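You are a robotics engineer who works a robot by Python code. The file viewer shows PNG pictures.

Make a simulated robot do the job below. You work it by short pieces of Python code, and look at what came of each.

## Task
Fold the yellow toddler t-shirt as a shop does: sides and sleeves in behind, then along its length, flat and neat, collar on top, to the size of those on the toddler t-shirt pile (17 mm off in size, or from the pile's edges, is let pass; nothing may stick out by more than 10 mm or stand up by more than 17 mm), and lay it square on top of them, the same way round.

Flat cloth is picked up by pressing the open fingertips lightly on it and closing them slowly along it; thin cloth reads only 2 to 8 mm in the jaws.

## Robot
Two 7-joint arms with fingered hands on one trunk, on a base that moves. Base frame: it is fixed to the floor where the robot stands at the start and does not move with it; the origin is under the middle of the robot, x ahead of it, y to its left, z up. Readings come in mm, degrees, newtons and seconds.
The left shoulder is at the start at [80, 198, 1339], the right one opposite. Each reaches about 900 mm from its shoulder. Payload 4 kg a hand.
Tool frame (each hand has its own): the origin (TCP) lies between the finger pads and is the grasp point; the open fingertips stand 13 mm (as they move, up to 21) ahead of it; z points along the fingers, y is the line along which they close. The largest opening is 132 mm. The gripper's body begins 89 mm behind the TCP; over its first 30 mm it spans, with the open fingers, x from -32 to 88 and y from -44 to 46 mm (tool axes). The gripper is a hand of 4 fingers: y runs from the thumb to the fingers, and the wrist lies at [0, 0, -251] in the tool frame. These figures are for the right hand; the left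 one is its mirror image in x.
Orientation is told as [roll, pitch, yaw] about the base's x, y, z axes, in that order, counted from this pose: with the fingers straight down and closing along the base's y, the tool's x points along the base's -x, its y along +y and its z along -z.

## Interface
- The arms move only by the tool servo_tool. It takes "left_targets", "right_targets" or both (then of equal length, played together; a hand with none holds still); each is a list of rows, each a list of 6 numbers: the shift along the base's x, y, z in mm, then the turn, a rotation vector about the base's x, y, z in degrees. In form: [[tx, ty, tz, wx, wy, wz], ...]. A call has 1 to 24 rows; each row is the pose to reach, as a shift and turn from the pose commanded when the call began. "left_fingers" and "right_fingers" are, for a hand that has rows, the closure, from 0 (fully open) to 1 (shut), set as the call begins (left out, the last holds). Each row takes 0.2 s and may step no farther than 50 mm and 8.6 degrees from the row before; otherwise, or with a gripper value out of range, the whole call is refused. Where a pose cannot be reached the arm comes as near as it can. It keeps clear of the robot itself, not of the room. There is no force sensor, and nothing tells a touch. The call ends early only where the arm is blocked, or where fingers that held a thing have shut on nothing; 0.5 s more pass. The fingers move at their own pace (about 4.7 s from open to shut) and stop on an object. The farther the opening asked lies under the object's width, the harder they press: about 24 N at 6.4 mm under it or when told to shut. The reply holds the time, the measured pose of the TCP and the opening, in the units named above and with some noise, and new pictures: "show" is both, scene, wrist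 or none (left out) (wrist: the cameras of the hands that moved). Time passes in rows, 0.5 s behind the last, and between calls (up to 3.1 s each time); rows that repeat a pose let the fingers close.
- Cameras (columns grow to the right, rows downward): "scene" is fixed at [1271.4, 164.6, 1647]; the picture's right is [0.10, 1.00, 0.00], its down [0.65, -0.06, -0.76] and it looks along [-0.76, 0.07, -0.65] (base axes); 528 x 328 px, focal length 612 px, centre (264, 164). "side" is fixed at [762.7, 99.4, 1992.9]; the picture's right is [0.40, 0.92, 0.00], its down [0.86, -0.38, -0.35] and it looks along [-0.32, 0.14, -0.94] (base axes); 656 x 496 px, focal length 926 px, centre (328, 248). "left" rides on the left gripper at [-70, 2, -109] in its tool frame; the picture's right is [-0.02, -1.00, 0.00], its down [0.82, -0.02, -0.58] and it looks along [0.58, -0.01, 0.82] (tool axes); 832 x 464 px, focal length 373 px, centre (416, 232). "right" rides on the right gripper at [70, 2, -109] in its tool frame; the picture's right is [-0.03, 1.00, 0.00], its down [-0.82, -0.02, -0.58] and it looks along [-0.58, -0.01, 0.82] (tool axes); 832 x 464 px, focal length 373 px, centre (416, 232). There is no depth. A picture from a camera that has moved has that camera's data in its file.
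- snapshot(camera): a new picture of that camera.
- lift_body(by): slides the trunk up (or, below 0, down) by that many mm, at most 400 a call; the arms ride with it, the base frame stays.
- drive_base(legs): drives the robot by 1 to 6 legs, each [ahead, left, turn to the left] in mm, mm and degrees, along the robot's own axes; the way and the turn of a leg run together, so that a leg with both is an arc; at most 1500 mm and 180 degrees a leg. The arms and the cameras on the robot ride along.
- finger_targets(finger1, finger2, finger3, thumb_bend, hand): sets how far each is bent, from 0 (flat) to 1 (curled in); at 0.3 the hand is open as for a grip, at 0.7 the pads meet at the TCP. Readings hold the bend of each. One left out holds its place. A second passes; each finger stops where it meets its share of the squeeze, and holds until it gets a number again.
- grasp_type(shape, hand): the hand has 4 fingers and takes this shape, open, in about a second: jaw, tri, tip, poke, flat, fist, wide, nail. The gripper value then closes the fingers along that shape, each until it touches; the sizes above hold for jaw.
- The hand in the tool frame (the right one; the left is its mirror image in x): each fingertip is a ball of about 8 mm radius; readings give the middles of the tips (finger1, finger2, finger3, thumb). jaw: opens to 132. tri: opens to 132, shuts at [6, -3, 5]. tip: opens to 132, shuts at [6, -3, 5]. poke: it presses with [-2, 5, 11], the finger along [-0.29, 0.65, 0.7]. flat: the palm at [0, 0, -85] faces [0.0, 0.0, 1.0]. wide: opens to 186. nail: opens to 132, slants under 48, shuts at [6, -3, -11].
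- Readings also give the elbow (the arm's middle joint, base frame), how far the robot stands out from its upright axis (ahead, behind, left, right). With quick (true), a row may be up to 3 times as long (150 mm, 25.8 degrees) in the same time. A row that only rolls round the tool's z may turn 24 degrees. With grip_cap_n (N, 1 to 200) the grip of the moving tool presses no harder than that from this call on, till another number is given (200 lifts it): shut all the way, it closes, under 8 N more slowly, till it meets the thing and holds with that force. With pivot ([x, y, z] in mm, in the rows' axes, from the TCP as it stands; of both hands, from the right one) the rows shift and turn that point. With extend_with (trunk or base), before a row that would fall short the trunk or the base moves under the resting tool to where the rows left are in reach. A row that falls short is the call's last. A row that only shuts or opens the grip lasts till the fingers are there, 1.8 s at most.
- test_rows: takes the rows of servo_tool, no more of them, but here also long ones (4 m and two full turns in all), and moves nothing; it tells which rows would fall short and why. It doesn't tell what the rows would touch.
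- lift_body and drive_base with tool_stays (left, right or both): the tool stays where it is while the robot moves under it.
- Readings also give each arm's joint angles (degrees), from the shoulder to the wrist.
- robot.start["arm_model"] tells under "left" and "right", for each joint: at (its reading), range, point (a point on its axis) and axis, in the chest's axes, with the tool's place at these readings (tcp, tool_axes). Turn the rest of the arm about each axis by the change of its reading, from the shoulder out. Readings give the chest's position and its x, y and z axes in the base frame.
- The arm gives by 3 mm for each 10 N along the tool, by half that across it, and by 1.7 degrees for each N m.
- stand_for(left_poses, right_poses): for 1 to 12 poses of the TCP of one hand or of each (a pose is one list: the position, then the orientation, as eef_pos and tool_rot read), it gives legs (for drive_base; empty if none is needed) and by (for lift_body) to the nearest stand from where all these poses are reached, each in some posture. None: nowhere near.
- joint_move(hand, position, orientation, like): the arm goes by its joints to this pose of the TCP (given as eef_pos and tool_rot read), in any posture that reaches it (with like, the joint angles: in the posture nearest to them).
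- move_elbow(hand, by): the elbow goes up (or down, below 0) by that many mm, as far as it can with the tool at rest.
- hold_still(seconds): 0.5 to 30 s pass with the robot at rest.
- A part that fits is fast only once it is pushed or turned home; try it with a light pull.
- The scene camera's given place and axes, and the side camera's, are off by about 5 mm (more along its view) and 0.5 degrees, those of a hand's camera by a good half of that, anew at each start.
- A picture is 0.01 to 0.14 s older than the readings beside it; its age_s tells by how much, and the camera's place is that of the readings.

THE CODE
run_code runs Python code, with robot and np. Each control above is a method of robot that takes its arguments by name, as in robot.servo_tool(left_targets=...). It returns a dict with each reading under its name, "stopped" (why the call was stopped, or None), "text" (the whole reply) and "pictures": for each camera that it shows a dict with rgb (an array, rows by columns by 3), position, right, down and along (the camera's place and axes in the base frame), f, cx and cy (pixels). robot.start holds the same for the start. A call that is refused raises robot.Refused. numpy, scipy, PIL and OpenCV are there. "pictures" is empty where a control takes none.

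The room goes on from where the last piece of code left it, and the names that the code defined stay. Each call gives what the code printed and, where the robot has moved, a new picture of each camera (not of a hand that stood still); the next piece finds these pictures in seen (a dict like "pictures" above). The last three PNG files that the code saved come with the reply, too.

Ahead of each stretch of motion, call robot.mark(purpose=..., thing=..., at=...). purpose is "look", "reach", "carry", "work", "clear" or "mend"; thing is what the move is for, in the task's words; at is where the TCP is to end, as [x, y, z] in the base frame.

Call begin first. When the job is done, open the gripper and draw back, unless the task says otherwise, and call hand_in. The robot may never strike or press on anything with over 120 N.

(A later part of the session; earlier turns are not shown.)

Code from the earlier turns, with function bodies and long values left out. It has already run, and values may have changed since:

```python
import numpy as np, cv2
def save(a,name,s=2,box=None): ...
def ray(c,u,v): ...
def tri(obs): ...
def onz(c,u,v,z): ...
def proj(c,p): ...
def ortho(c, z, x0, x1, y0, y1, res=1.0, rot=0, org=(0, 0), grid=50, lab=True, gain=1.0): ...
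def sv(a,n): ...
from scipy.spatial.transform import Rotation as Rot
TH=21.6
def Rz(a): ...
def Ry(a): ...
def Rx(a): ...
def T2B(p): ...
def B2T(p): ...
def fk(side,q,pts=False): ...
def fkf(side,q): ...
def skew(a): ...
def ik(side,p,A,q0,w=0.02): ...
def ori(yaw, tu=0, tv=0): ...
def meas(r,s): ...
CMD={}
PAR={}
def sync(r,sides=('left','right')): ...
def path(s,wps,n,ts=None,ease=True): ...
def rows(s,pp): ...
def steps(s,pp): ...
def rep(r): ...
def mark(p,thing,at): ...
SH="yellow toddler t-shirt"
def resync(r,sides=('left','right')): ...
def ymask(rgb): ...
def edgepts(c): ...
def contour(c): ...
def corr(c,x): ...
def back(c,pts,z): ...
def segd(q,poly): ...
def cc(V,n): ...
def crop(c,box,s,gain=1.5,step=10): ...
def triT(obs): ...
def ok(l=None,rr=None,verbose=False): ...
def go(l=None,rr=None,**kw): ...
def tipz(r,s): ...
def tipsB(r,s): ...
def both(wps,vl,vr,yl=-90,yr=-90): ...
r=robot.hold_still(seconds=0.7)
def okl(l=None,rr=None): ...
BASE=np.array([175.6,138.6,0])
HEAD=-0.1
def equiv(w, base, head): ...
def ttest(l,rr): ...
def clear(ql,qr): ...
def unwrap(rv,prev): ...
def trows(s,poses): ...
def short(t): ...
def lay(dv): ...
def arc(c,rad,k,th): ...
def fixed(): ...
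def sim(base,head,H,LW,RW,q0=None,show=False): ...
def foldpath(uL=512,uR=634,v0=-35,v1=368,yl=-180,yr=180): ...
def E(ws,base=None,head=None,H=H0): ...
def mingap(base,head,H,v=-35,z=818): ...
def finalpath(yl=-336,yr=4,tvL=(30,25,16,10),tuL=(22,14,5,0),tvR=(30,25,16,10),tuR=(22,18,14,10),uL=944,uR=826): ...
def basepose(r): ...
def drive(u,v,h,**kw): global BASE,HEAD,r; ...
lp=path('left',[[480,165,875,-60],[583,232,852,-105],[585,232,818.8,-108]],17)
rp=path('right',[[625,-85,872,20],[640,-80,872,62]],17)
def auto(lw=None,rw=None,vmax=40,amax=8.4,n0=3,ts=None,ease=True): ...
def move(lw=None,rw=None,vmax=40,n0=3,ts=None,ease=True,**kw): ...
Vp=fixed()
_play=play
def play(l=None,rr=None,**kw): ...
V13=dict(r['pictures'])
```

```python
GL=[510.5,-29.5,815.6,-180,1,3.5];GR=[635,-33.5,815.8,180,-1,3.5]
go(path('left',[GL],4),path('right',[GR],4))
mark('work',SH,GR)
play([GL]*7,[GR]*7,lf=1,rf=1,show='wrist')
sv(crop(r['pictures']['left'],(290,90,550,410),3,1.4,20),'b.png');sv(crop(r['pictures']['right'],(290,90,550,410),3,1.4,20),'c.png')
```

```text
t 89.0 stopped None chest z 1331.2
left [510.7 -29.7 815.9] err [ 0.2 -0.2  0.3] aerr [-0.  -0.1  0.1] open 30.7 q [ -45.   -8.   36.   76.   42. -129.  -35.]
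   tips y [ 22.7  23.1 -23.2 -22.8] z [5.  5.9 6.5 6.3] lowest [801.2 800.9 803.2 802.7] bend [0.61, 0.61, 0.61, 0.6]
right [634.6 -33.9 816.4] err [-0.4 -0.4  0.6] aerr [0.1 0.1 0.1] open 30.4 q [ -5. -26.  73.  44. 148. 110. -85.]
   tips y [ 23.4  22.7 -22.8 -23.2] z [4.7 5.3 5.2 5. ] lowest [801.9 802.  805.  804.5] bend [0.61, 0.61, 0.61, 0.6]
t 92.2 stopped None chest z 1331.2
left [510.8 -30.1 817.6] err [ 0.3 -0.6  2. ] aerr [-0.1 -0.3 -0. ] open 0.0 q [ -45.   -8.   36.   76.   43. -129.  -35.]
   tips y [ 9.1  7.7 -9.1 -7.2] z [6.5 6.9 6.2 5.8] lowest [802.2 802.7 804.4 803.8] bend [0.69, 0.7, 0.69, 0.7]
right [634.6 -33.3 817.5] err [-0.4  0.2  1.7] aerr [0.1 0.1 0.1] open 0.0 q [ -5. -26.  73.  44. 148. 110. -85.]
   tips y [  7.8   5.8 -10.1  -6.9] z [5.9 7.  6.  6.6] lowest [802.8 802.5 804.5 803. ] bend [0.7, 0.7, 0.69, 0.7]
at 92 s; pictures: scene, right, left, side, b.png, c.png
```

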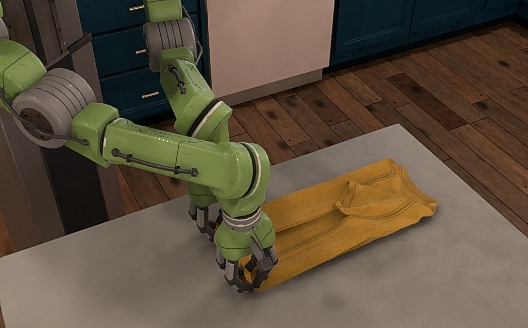

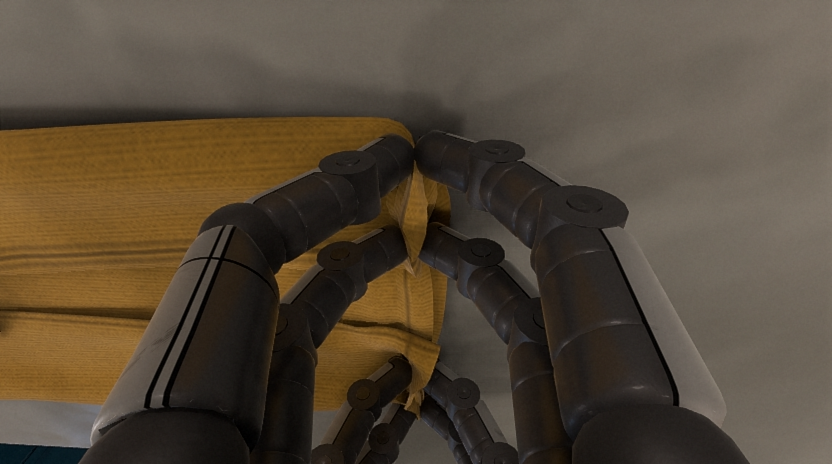

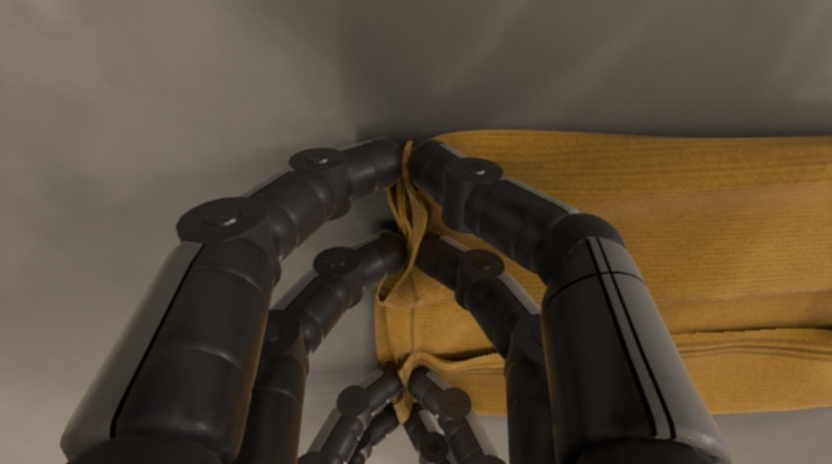

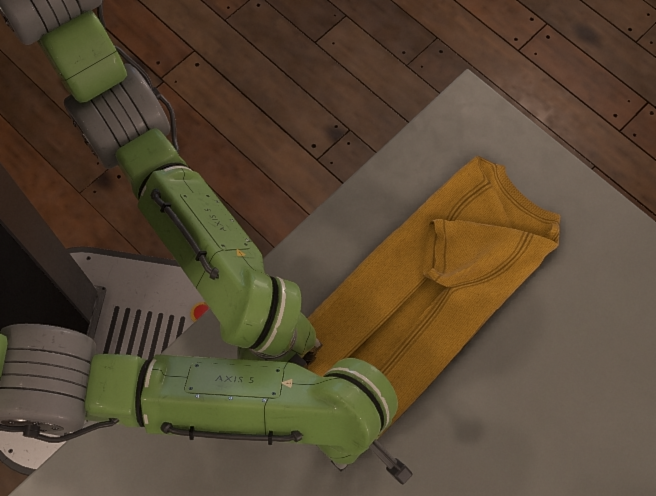

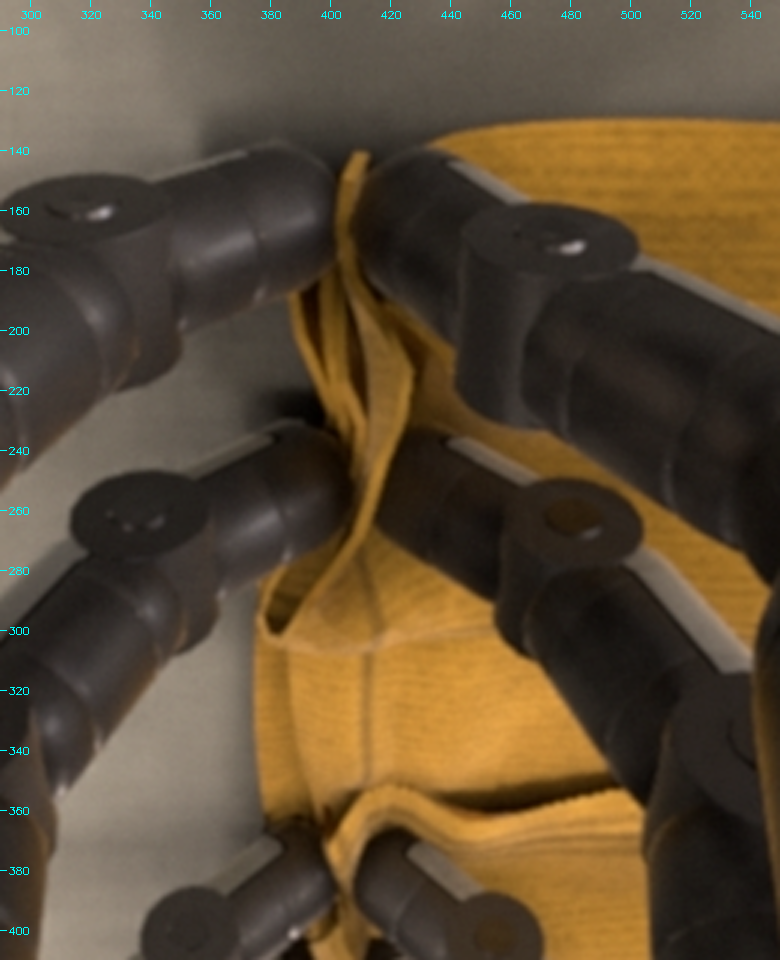

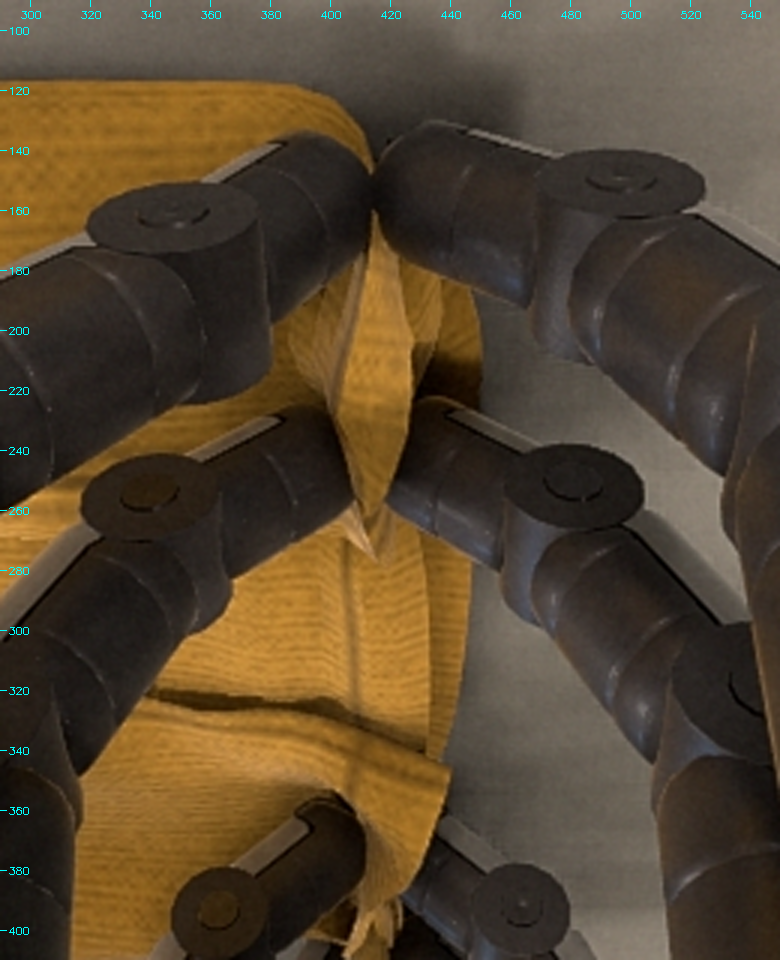

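```python
mark('work',SH,[634,355,835])
move([[510.5,-24,845,-180,1,2],[510,-10,875,-180,1,0]],[[635,-28,845,180,-1,2],[635,-14,875,180,-1,0]],vmax=18,show='wrist')
sv(crop(r['pictures']['left'],(290,90,650,410),3,1.4,20),'b.png');sv(crop(r['pictures']['right'],(190,90,550,410),3,1.4,20),'c.png')
```

```text
rows 5
t 93.8 stopped None chest z 1331.2
left [509.8 -10.5 874.4] err [-0.2 -0.5 -0.6] aerr [0.3 0.1 0. ] open 0.0 q [ -41.  -13.   47.   76.   56. -143.  -29.]
   tips y [ 9.1  7.5 -7.8 -7.2] z [6.5 5.5 6.2 5.8] lowest [859.6 861.1 860.5 860.3] bend [0.69, 0.7, 0.69, 0.7]
right [634.6 -14.3 875.4] err [-0.4 -0.3  0.4] aerr [0.3 0.2 0.1] open 0.0 q [ -9. -23.  81.  40. 138. 123. -88.]
   tips y [  7.8   6.9 -10.1  -6.9] z [5.9 6.8 6.  6.6] lowest [861.1 860.9 861.8 860.5] bend [0.7, 0.7, 0.69, 0.7]
at 94 s; pictures: scene, right, left, side, b.png, c.png
```

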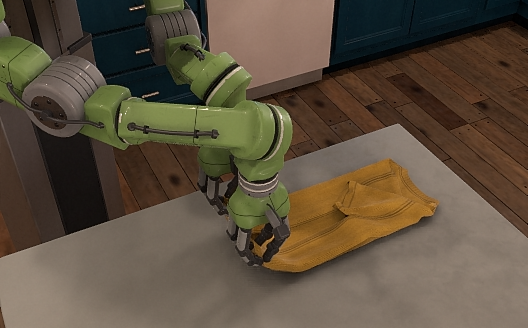

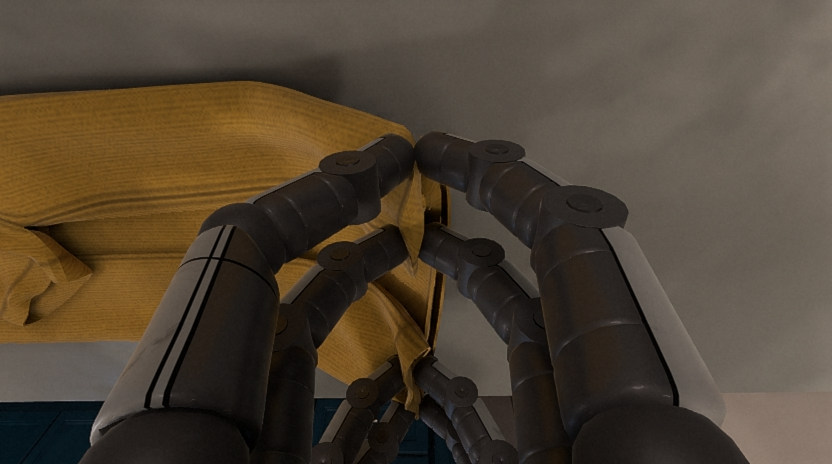

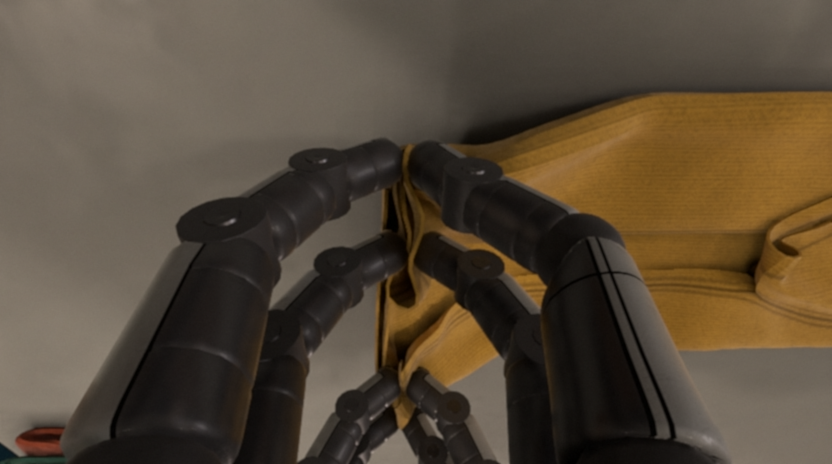

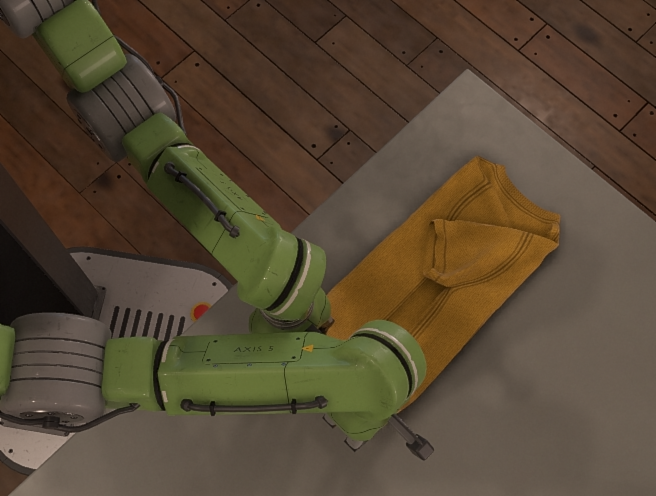

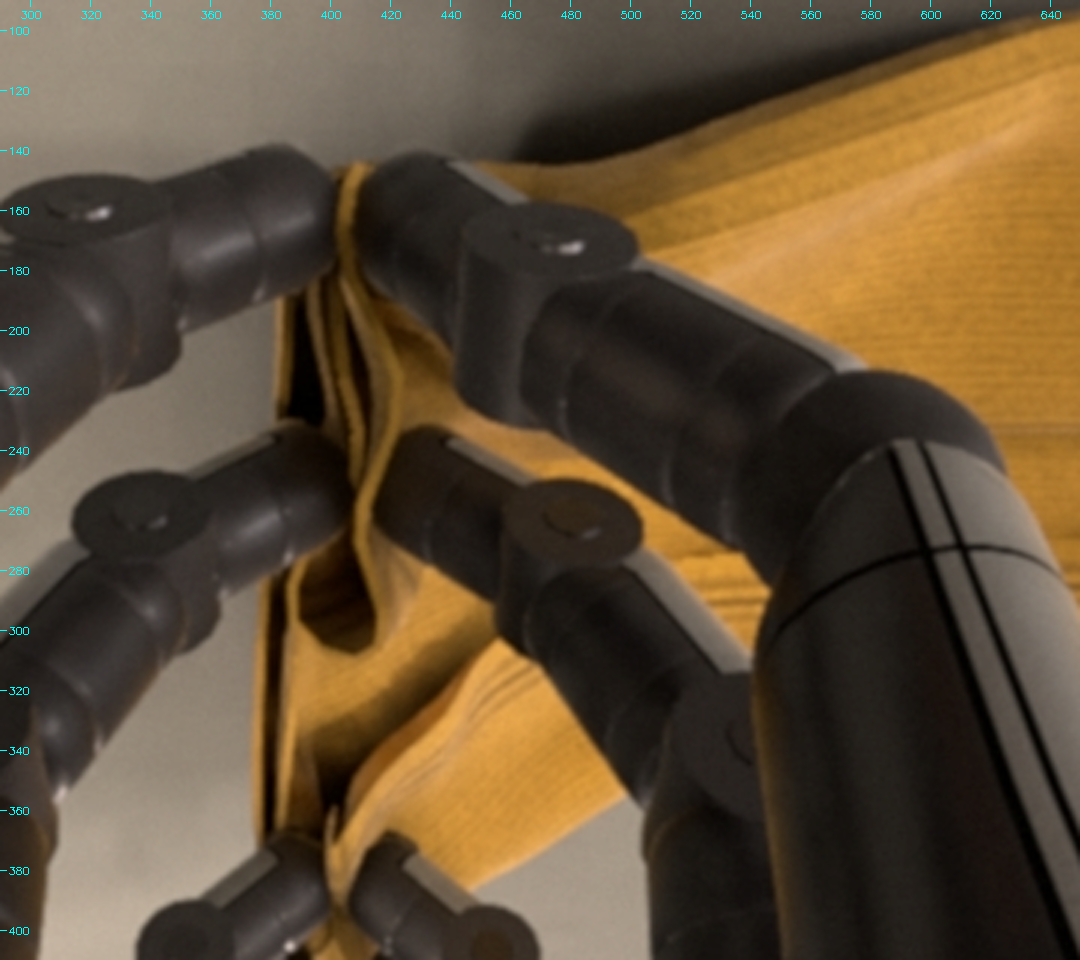

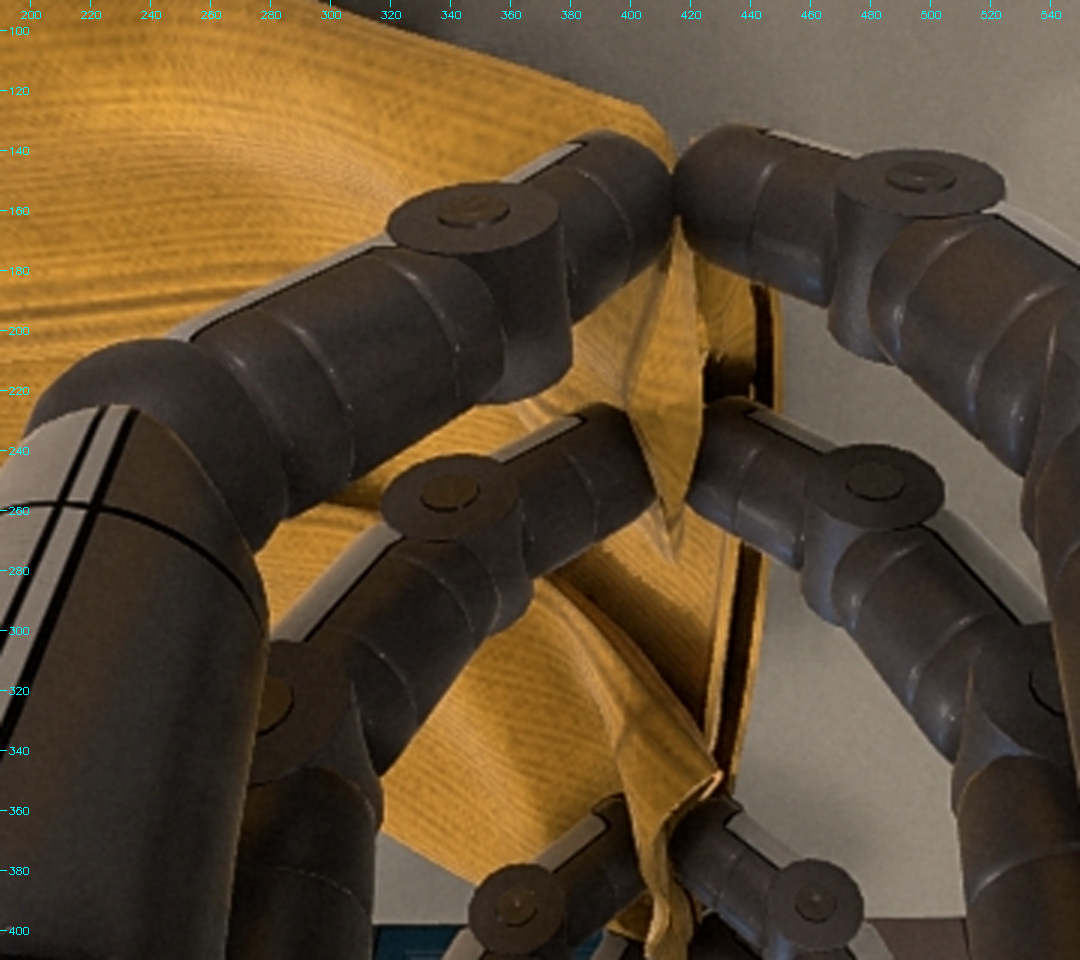

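```python
move([[510,25,930,-180,1,0],[509,70,968,-180,1,0]],[[635,21,930,180,-1,0],[634,67,968,180,-1,0]],vmax=30)
Vq=fixed();sv(crop(Vq['scene'],(200,100,480,328),4,1.3,20),'a.png')
drive(BASE[0],BASE[1]+190,HEAD)
V14=fixed();sv(crop(V14['scene'],(200,100,480,328),4,1.3,20),'b.png')
```

```text
rows 6
t 95.7 stopped None chest z 1331.1
left [509.3  69.9 967.4] err [ 0.3 -0.1 -0.6] aerr [ 0.  0. -0.] open 0.0 q [ -29.  -19.   74.   65.   73. -163.  -24.]
   tips y [ 9.1  7.5 -7.8 -7.2] z [6.5 5.5 6.2 5.8] lowest [952.6 954.2 953.5 953.3] bend [0.69, 0.7, 0.69, 0.7]
right [634.2  67.4 968.4] err [0.2 0.4 0.4] aerr [0.2 0.2 0.2] open 0.0 q [-16.  -3.  83.  27. 130. 136. -90.]
   tips y [  7.8   6.9 -10.1  -6.9] z [5.9 6.8 6.  6.6] lowest [954.1 954.  954.8 953.4] bend [0.7, 0.7, 0.69, 0.7]
leg [112.3 153.2] 0.0 now [166.6   1.1] 35.699999999999996 None
{'left': array([ 510.4,  261.2,  967.7, -180.1,    1. ,   -0. ]), 'right': array([635.5, 258. , 967.9, 180.1,  -1. ,  -0.1])}
at 98 s; pictures: scene, right, left, side, a.png, b.png
```

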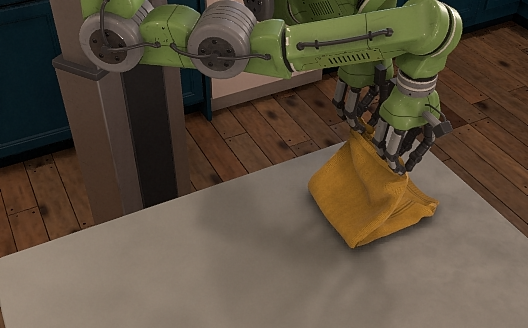

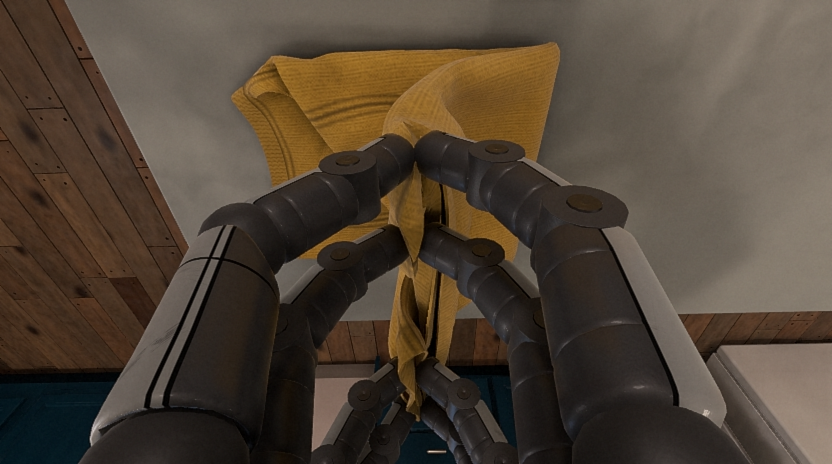

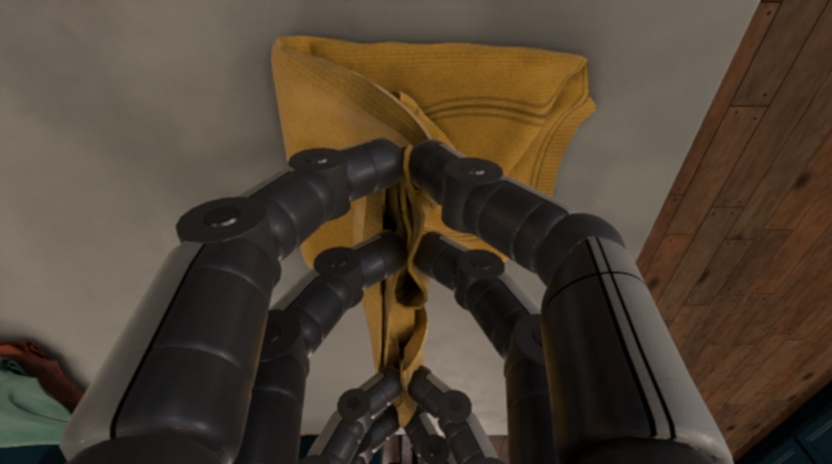

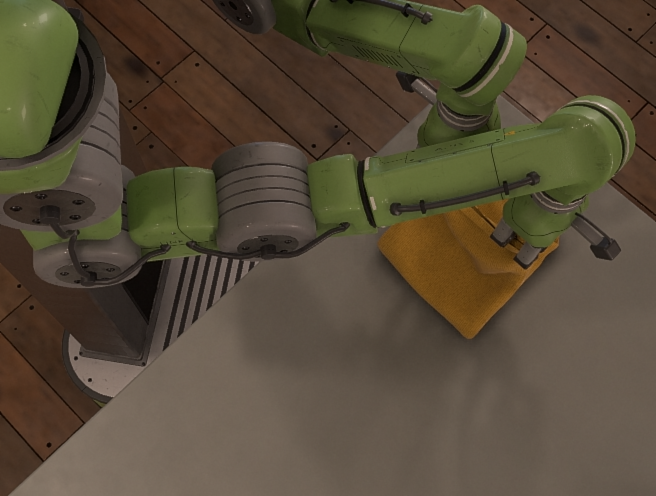

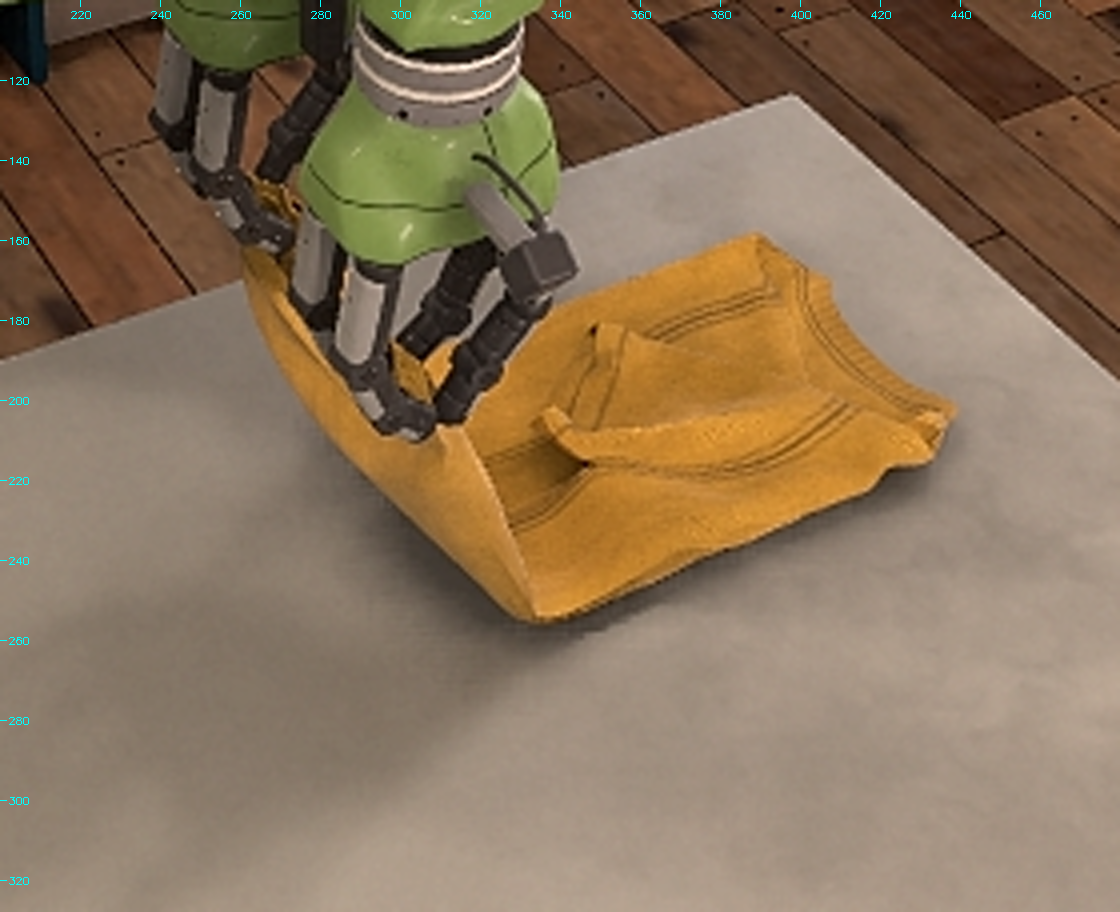

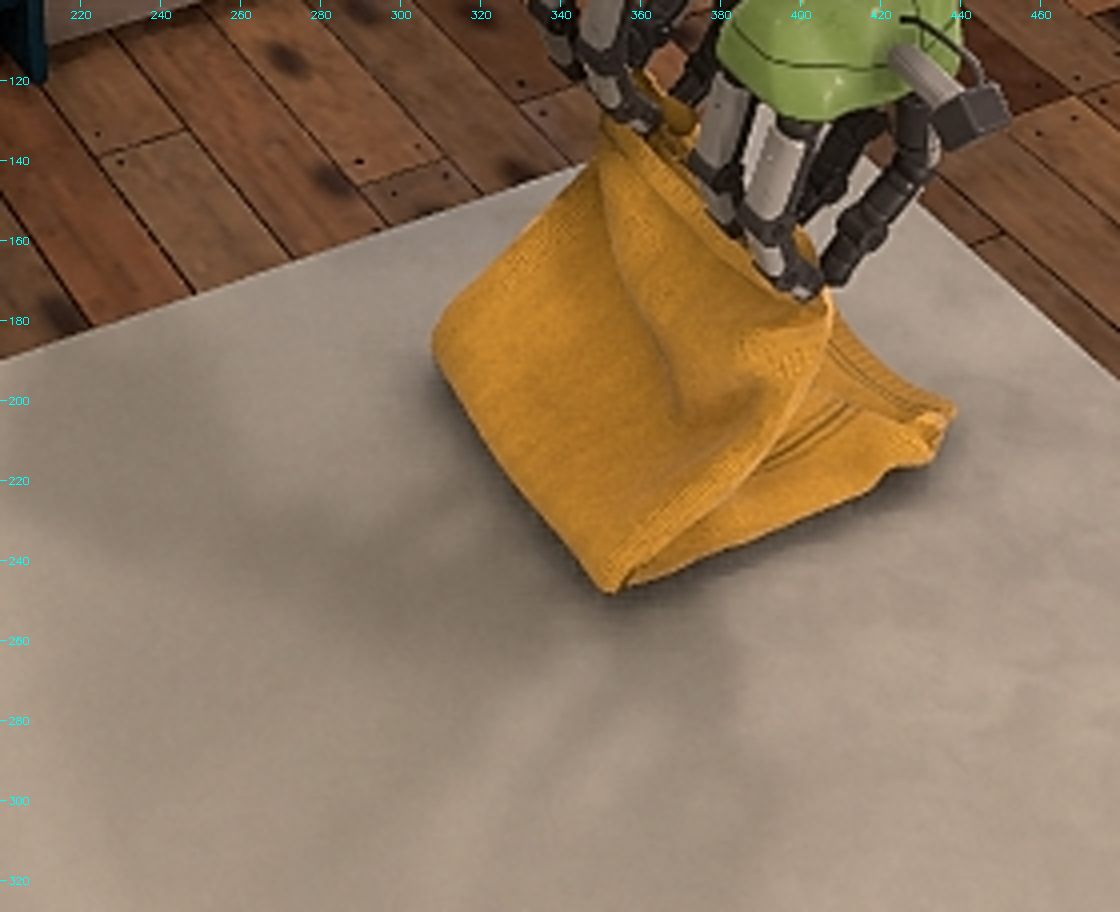

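```python
V14.update({k:seen[k] for k in('left','right')})
a=ortho(cc(V14,'side'),808,440,700,120,440,res=0.5,rot=TH,grid=20,gain=1.5);b=ortho(cc(V14,'scene'),808,440,700,120,440,res=0.5,rot=TH,grid=20,gain=1.3)
c=ortho(cc(V14,'left'),808,440,700,120,440,res=0.5,rot=TH,grid=20,gain=1.5);d=ortho(cc(V14,'right'),808,440,700,120,440,res=0.5,rot=TH,grid=20,gain=1.5)
sv(np.vstack([np.hstack([a,b]),np.hstack([c,d])]),'a.png')
```

```text
at 98 s; pictures: a.png
```

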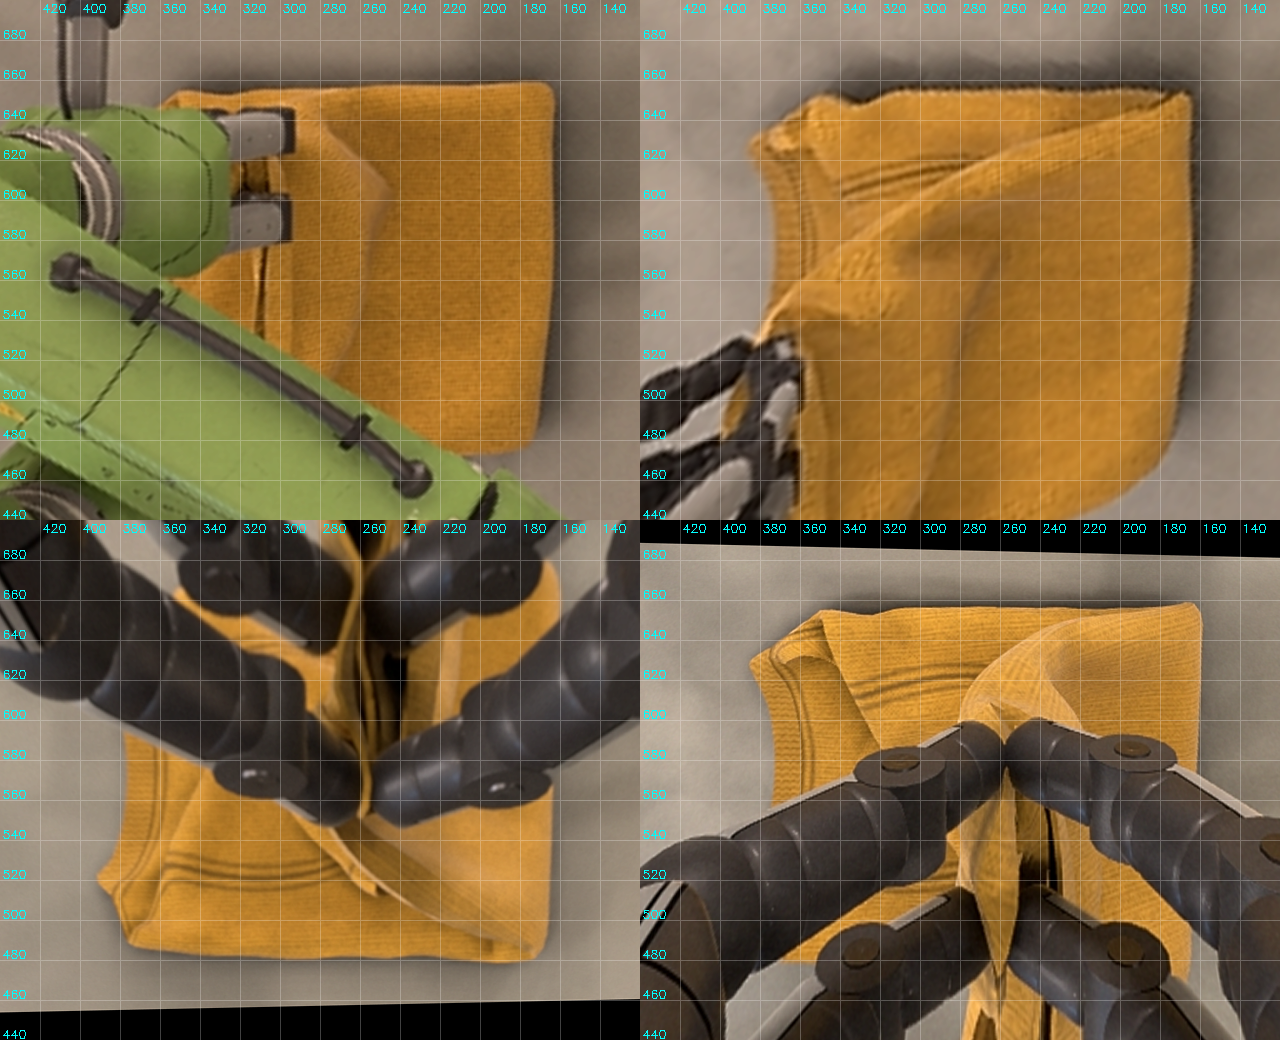

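```python
move([[509,305,925,-180,1,-4],[508,337,872,-180,1,-8],[507.5,349,838,-180,1,-10]],[[633.5,301,925,180,-1,-4],[632.5,333,872,180,-1,-8],[632,345,838,180,-1,-10]],vmax=22,show='wrist')
def quad(V,z,box=(440,700,120,440),res=0.5):
    o=[ortho(cc(V,k),z,*box,res=res,rot=TH,grid=20,gain=1.4) for k in('side','scene','left','right')]
    return np.vstack([np.hstack(o[:2]),np.hstack(o[2:])])
V15=dict(r['pictures']);V15.update(fixed());sv(quad(V15,812),'a.png');sv(crop(V15['scene'],(280,110,480,280),5,1.3,20),'b.png')
```

```text
rows 11
t 101.4 stopped None chest z 1328.9
left [507.7 347.4 838.6] err [ 0.2 -1.6  0.6] aerr [ 0.2  0.1 -0.2] open 0.0 q [ -11.   -8.   50.   60.   58. -132.  -64.]
   tips y [ 9.1  7.5 -7.8 -7.2] z [6.5 5.5 6.2 5.8] lowest [825.5 826.7 823.4 823.4] bend [0.69, 0.7, 0.69, 0.7]
right [631.8 344.4 838.3] err [-0.2 -0.6  0.3] aerr [ 0.1 -0.1  0.1] open 0.0 q [-25.  38.  27.  17. 139. 112. -66.]
   tips y [ 7.8  6.9 -8.8 -6.9] z [5.9 6.8 5.7 6.6] lowest [825.5 825.1 823.5 822.3] bend [0.7, 0.7, 0.69, 0.7]
at 102 s; pictures: scene, right, left, side, a.png, b.png
```

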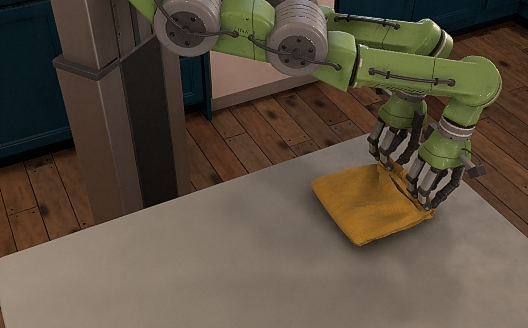

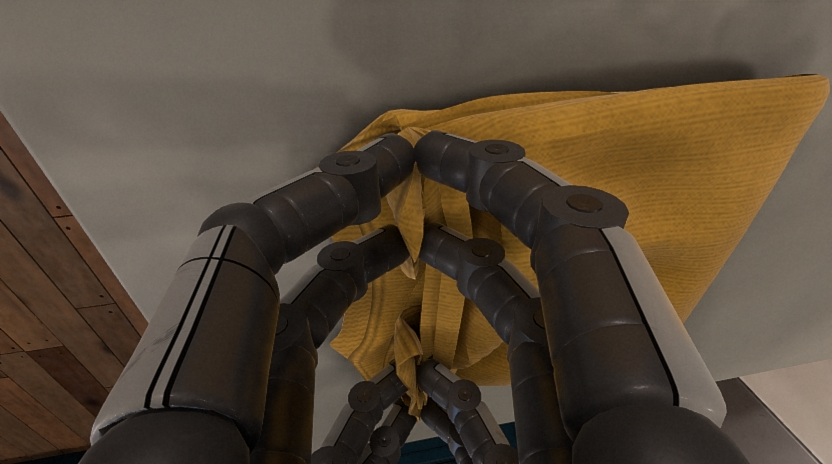

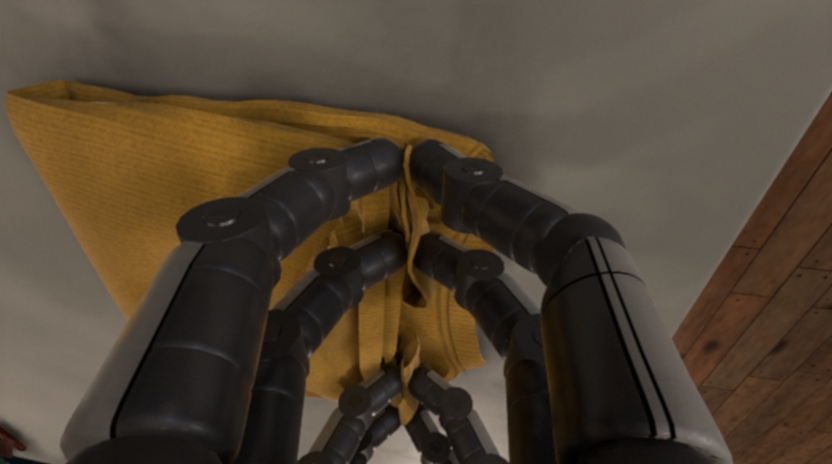

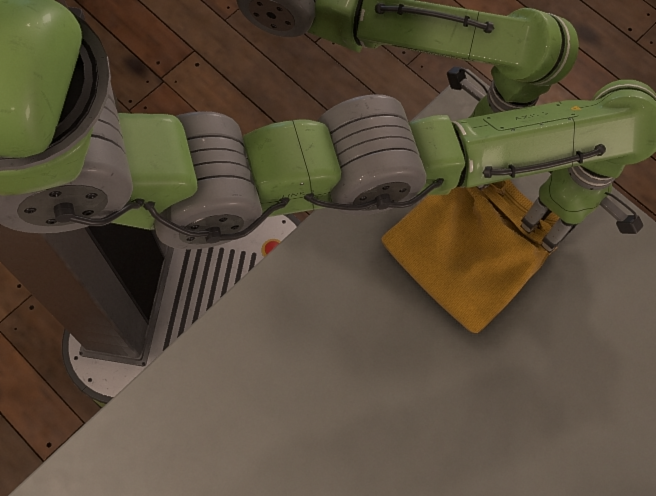

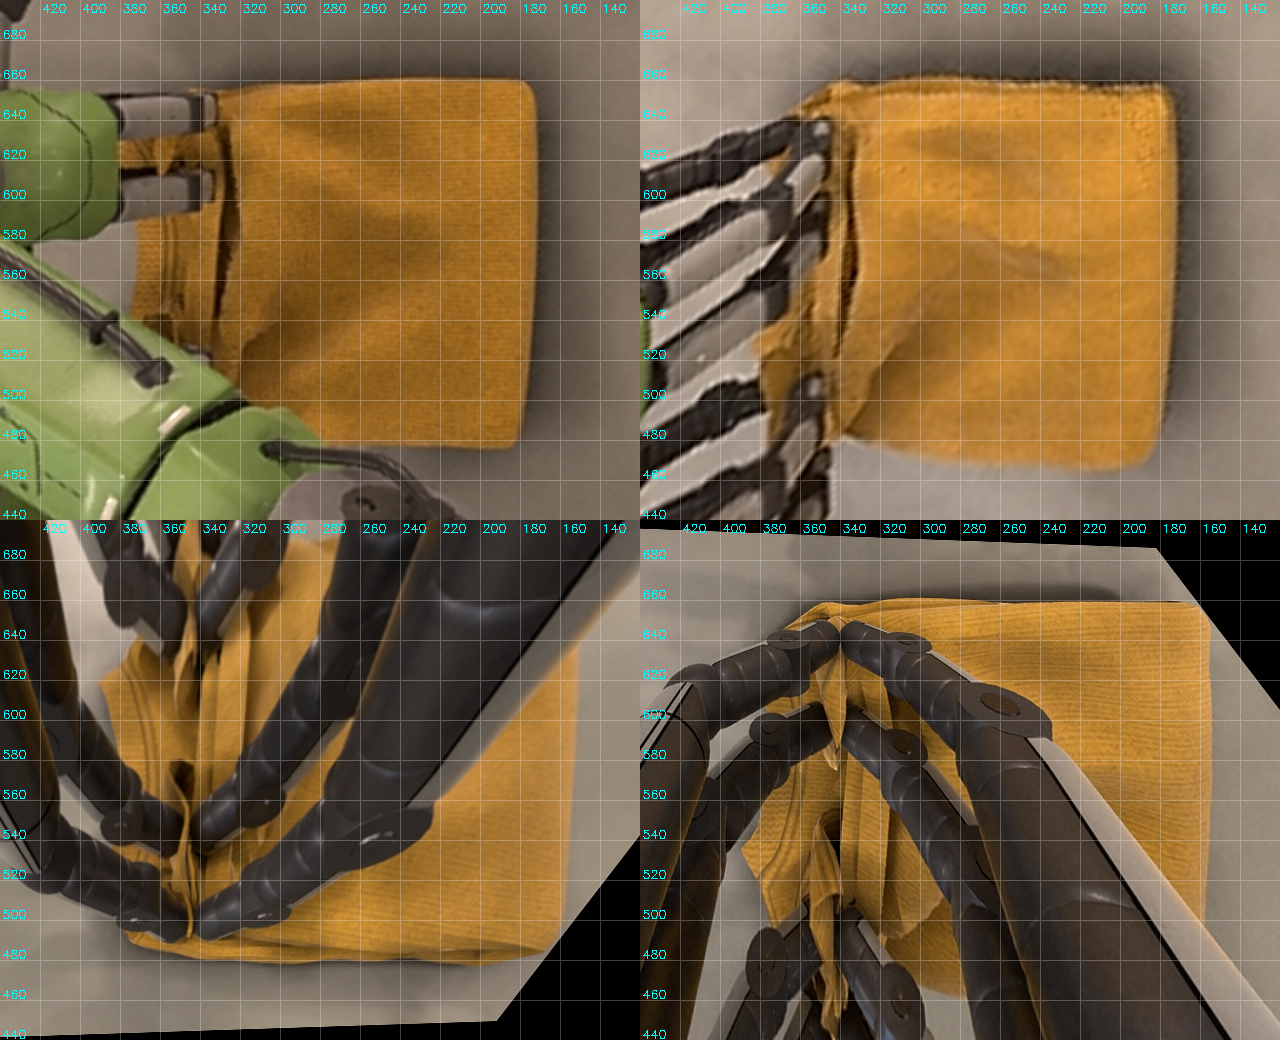

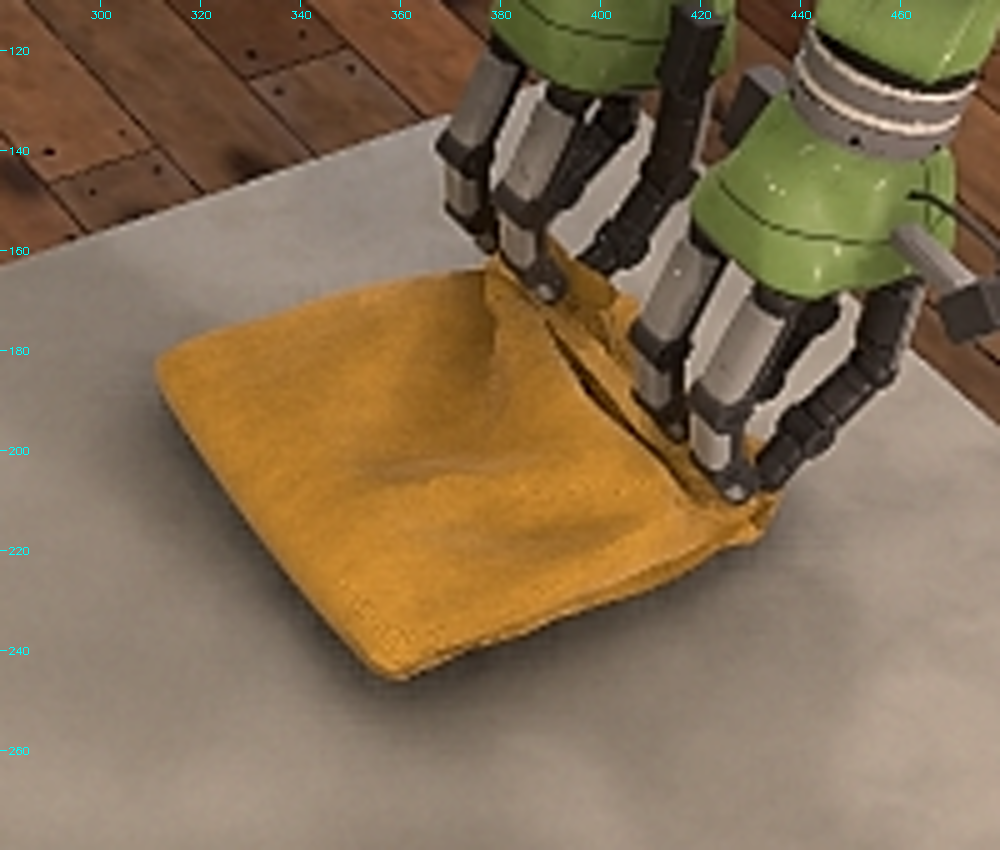

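```python
PL=[507.5,346,837,-180,1,-8];PR=[632.5,345,837,180,-1,-8]
mark('clear',SH,[632,385,865])
play(np.vstack([path('left',[PL],2)]+[[PL]]*5),np.vstack([path('right',[PR],2)]+[[PR]]*5),lf=0.75,rf=0.75,show='wrist')
Vq=fixed();sv(crop(Vq['scene'],(280,110,480,280),5,1.3,20),'b.png')
```

```text
t 103.4 stopped None chest z 1328.9
left [508.  344.  837.7] err [ 0.5 -2.   0.7] aerr [-0.2  0.1 -0.1] open 33.6 q [ -12.   -9.   50.   62.   56. -132.  -64.]
   tips y [ 25.   25.4 -25.5 -23.6] z [5.  4.9 4.7 4.9] lowest [828.  828.8 821.7 821.2] bend [0.6, 0.6, 0.6, 0.6]
right [632.6 344.3 837.2] err [ 0.1 -0.7  0.2] aerr [0.  0.  0.1] open 34.6 q [-24.  35.  30.  19. 140. 112. -66.]
   tips y [ 25.2  24.8 -25.5 -25.3] z [4.9 4.8 4.7 5.8] lowest [827.5 828.2 821.3 819.6] bend [0.6, 0.6, 0.6, 0.59]
at 104 s; pictures: scene, right, left, side, b.png
```

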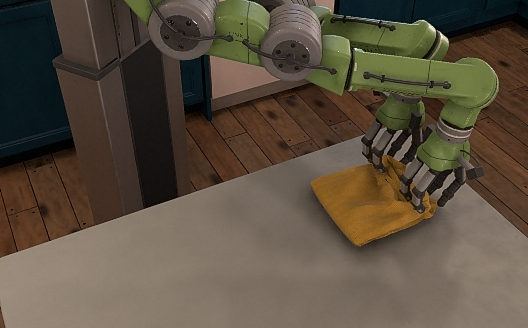

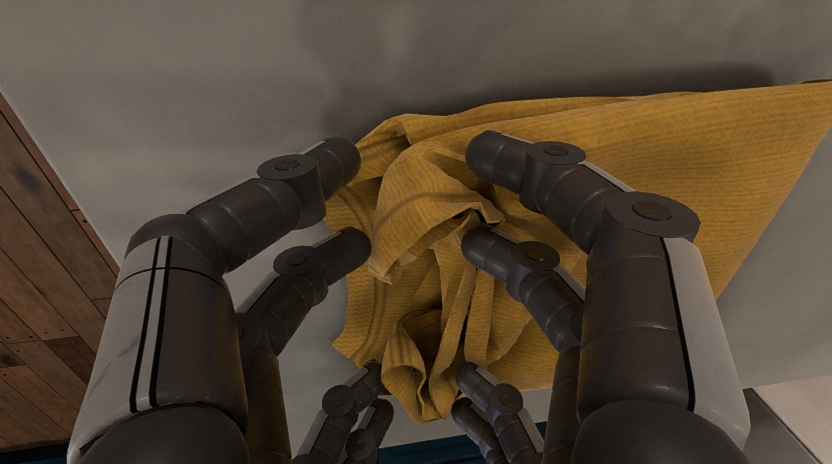

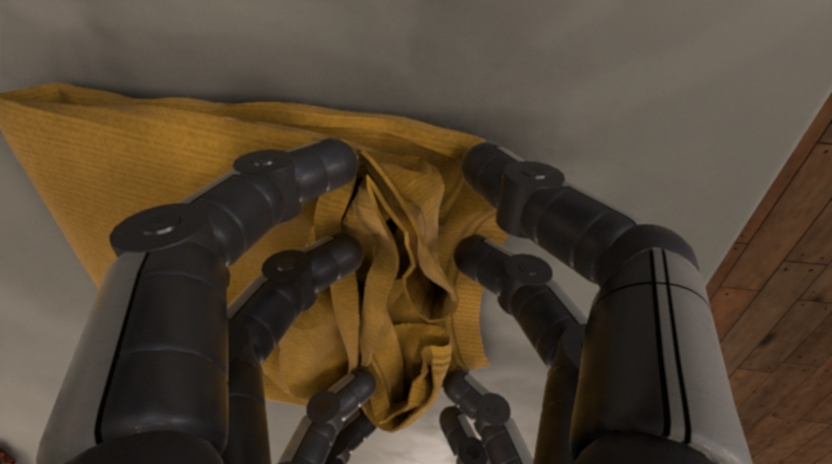

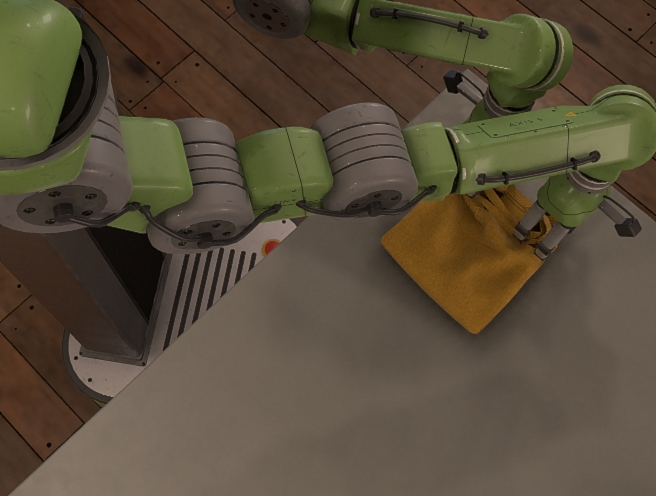

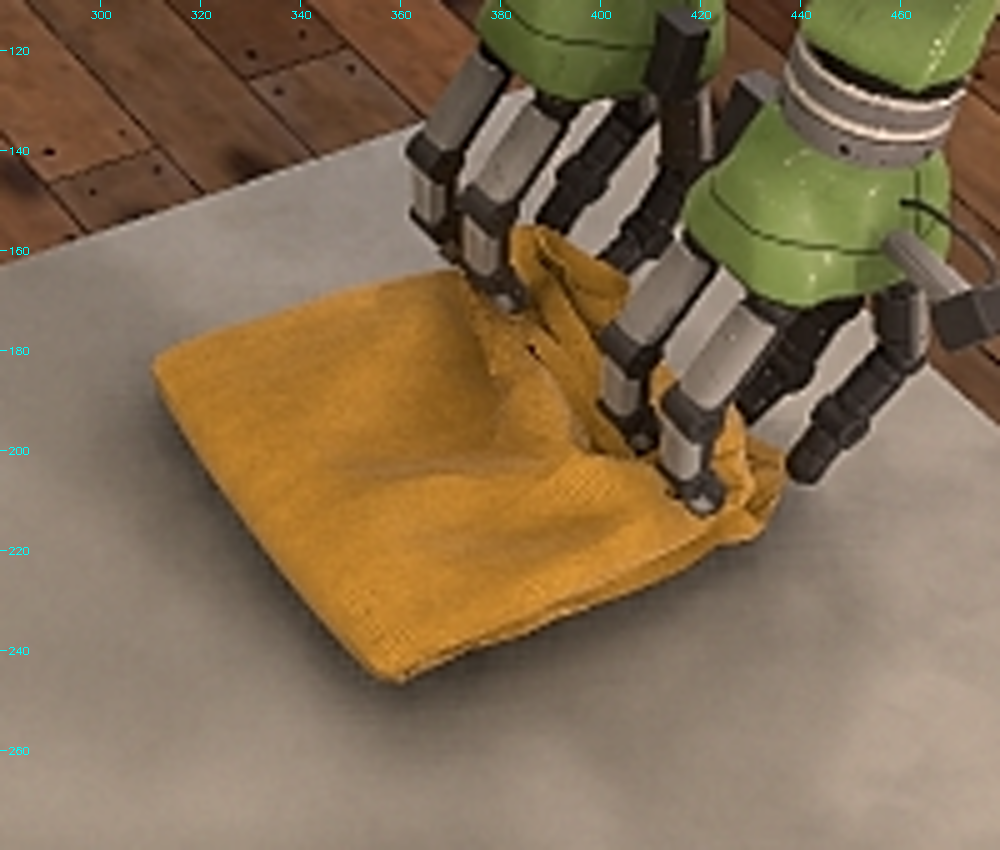

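```python
move([[507.5,362,836,-180,1,-3],[507.5,385,834,-180,1,0],[507.5,403,834,-180,1,0],[507.5,405,870,-180,1,0]],[[632.5,361,836,180,-1,-3],[632.5,384,834,180,-1,0],[632.5,402,834,180,-1,0],[632.5,404,870,180,-1,0]],vmax=12,show='wrist')
V16=dict(r['pictures']);V16.update(fixed());sv(quad(V16,815),'a.png');sv(crop(V16['scene'],(280,110,480,280),5,1.3,20),'b.png')
```

```text
rows 14
t 111.2 stopped None chest z 1328.9
left [507.7 403.  870.7] err [ 0.2 -2.   0.7] aerr [ 0.  -0.1 -0. ] open 33.4 q [  -9.   -7.   52.   63.   51. -135.  -66.]
   tips y [ 25.   25.4 -25.5 -23.6] z [5.  4.9 4.7 4.9] lowest [857.4 858.1 858.3 857.4] bend [0.6, 0.6, 0.6, 0.6]
right [633.1 402.7 869.8] err [ 0.6 -1.3 -0.2] aerr [ 0.  -0.   0.1] open 34.6 q [-25.  42.  25.  20. 147. 106. -63.]
   tips y [ 25.2  24.8 -25.5 -25.3] z [4.9 4.8 4.7 5.8] lowest [856.6 857.3 857.4 855.7] bend [0.6, 0.6, 0.6, 0.59]
at 111 s; pictures: scene, right, left, side, a.png, b.png
```

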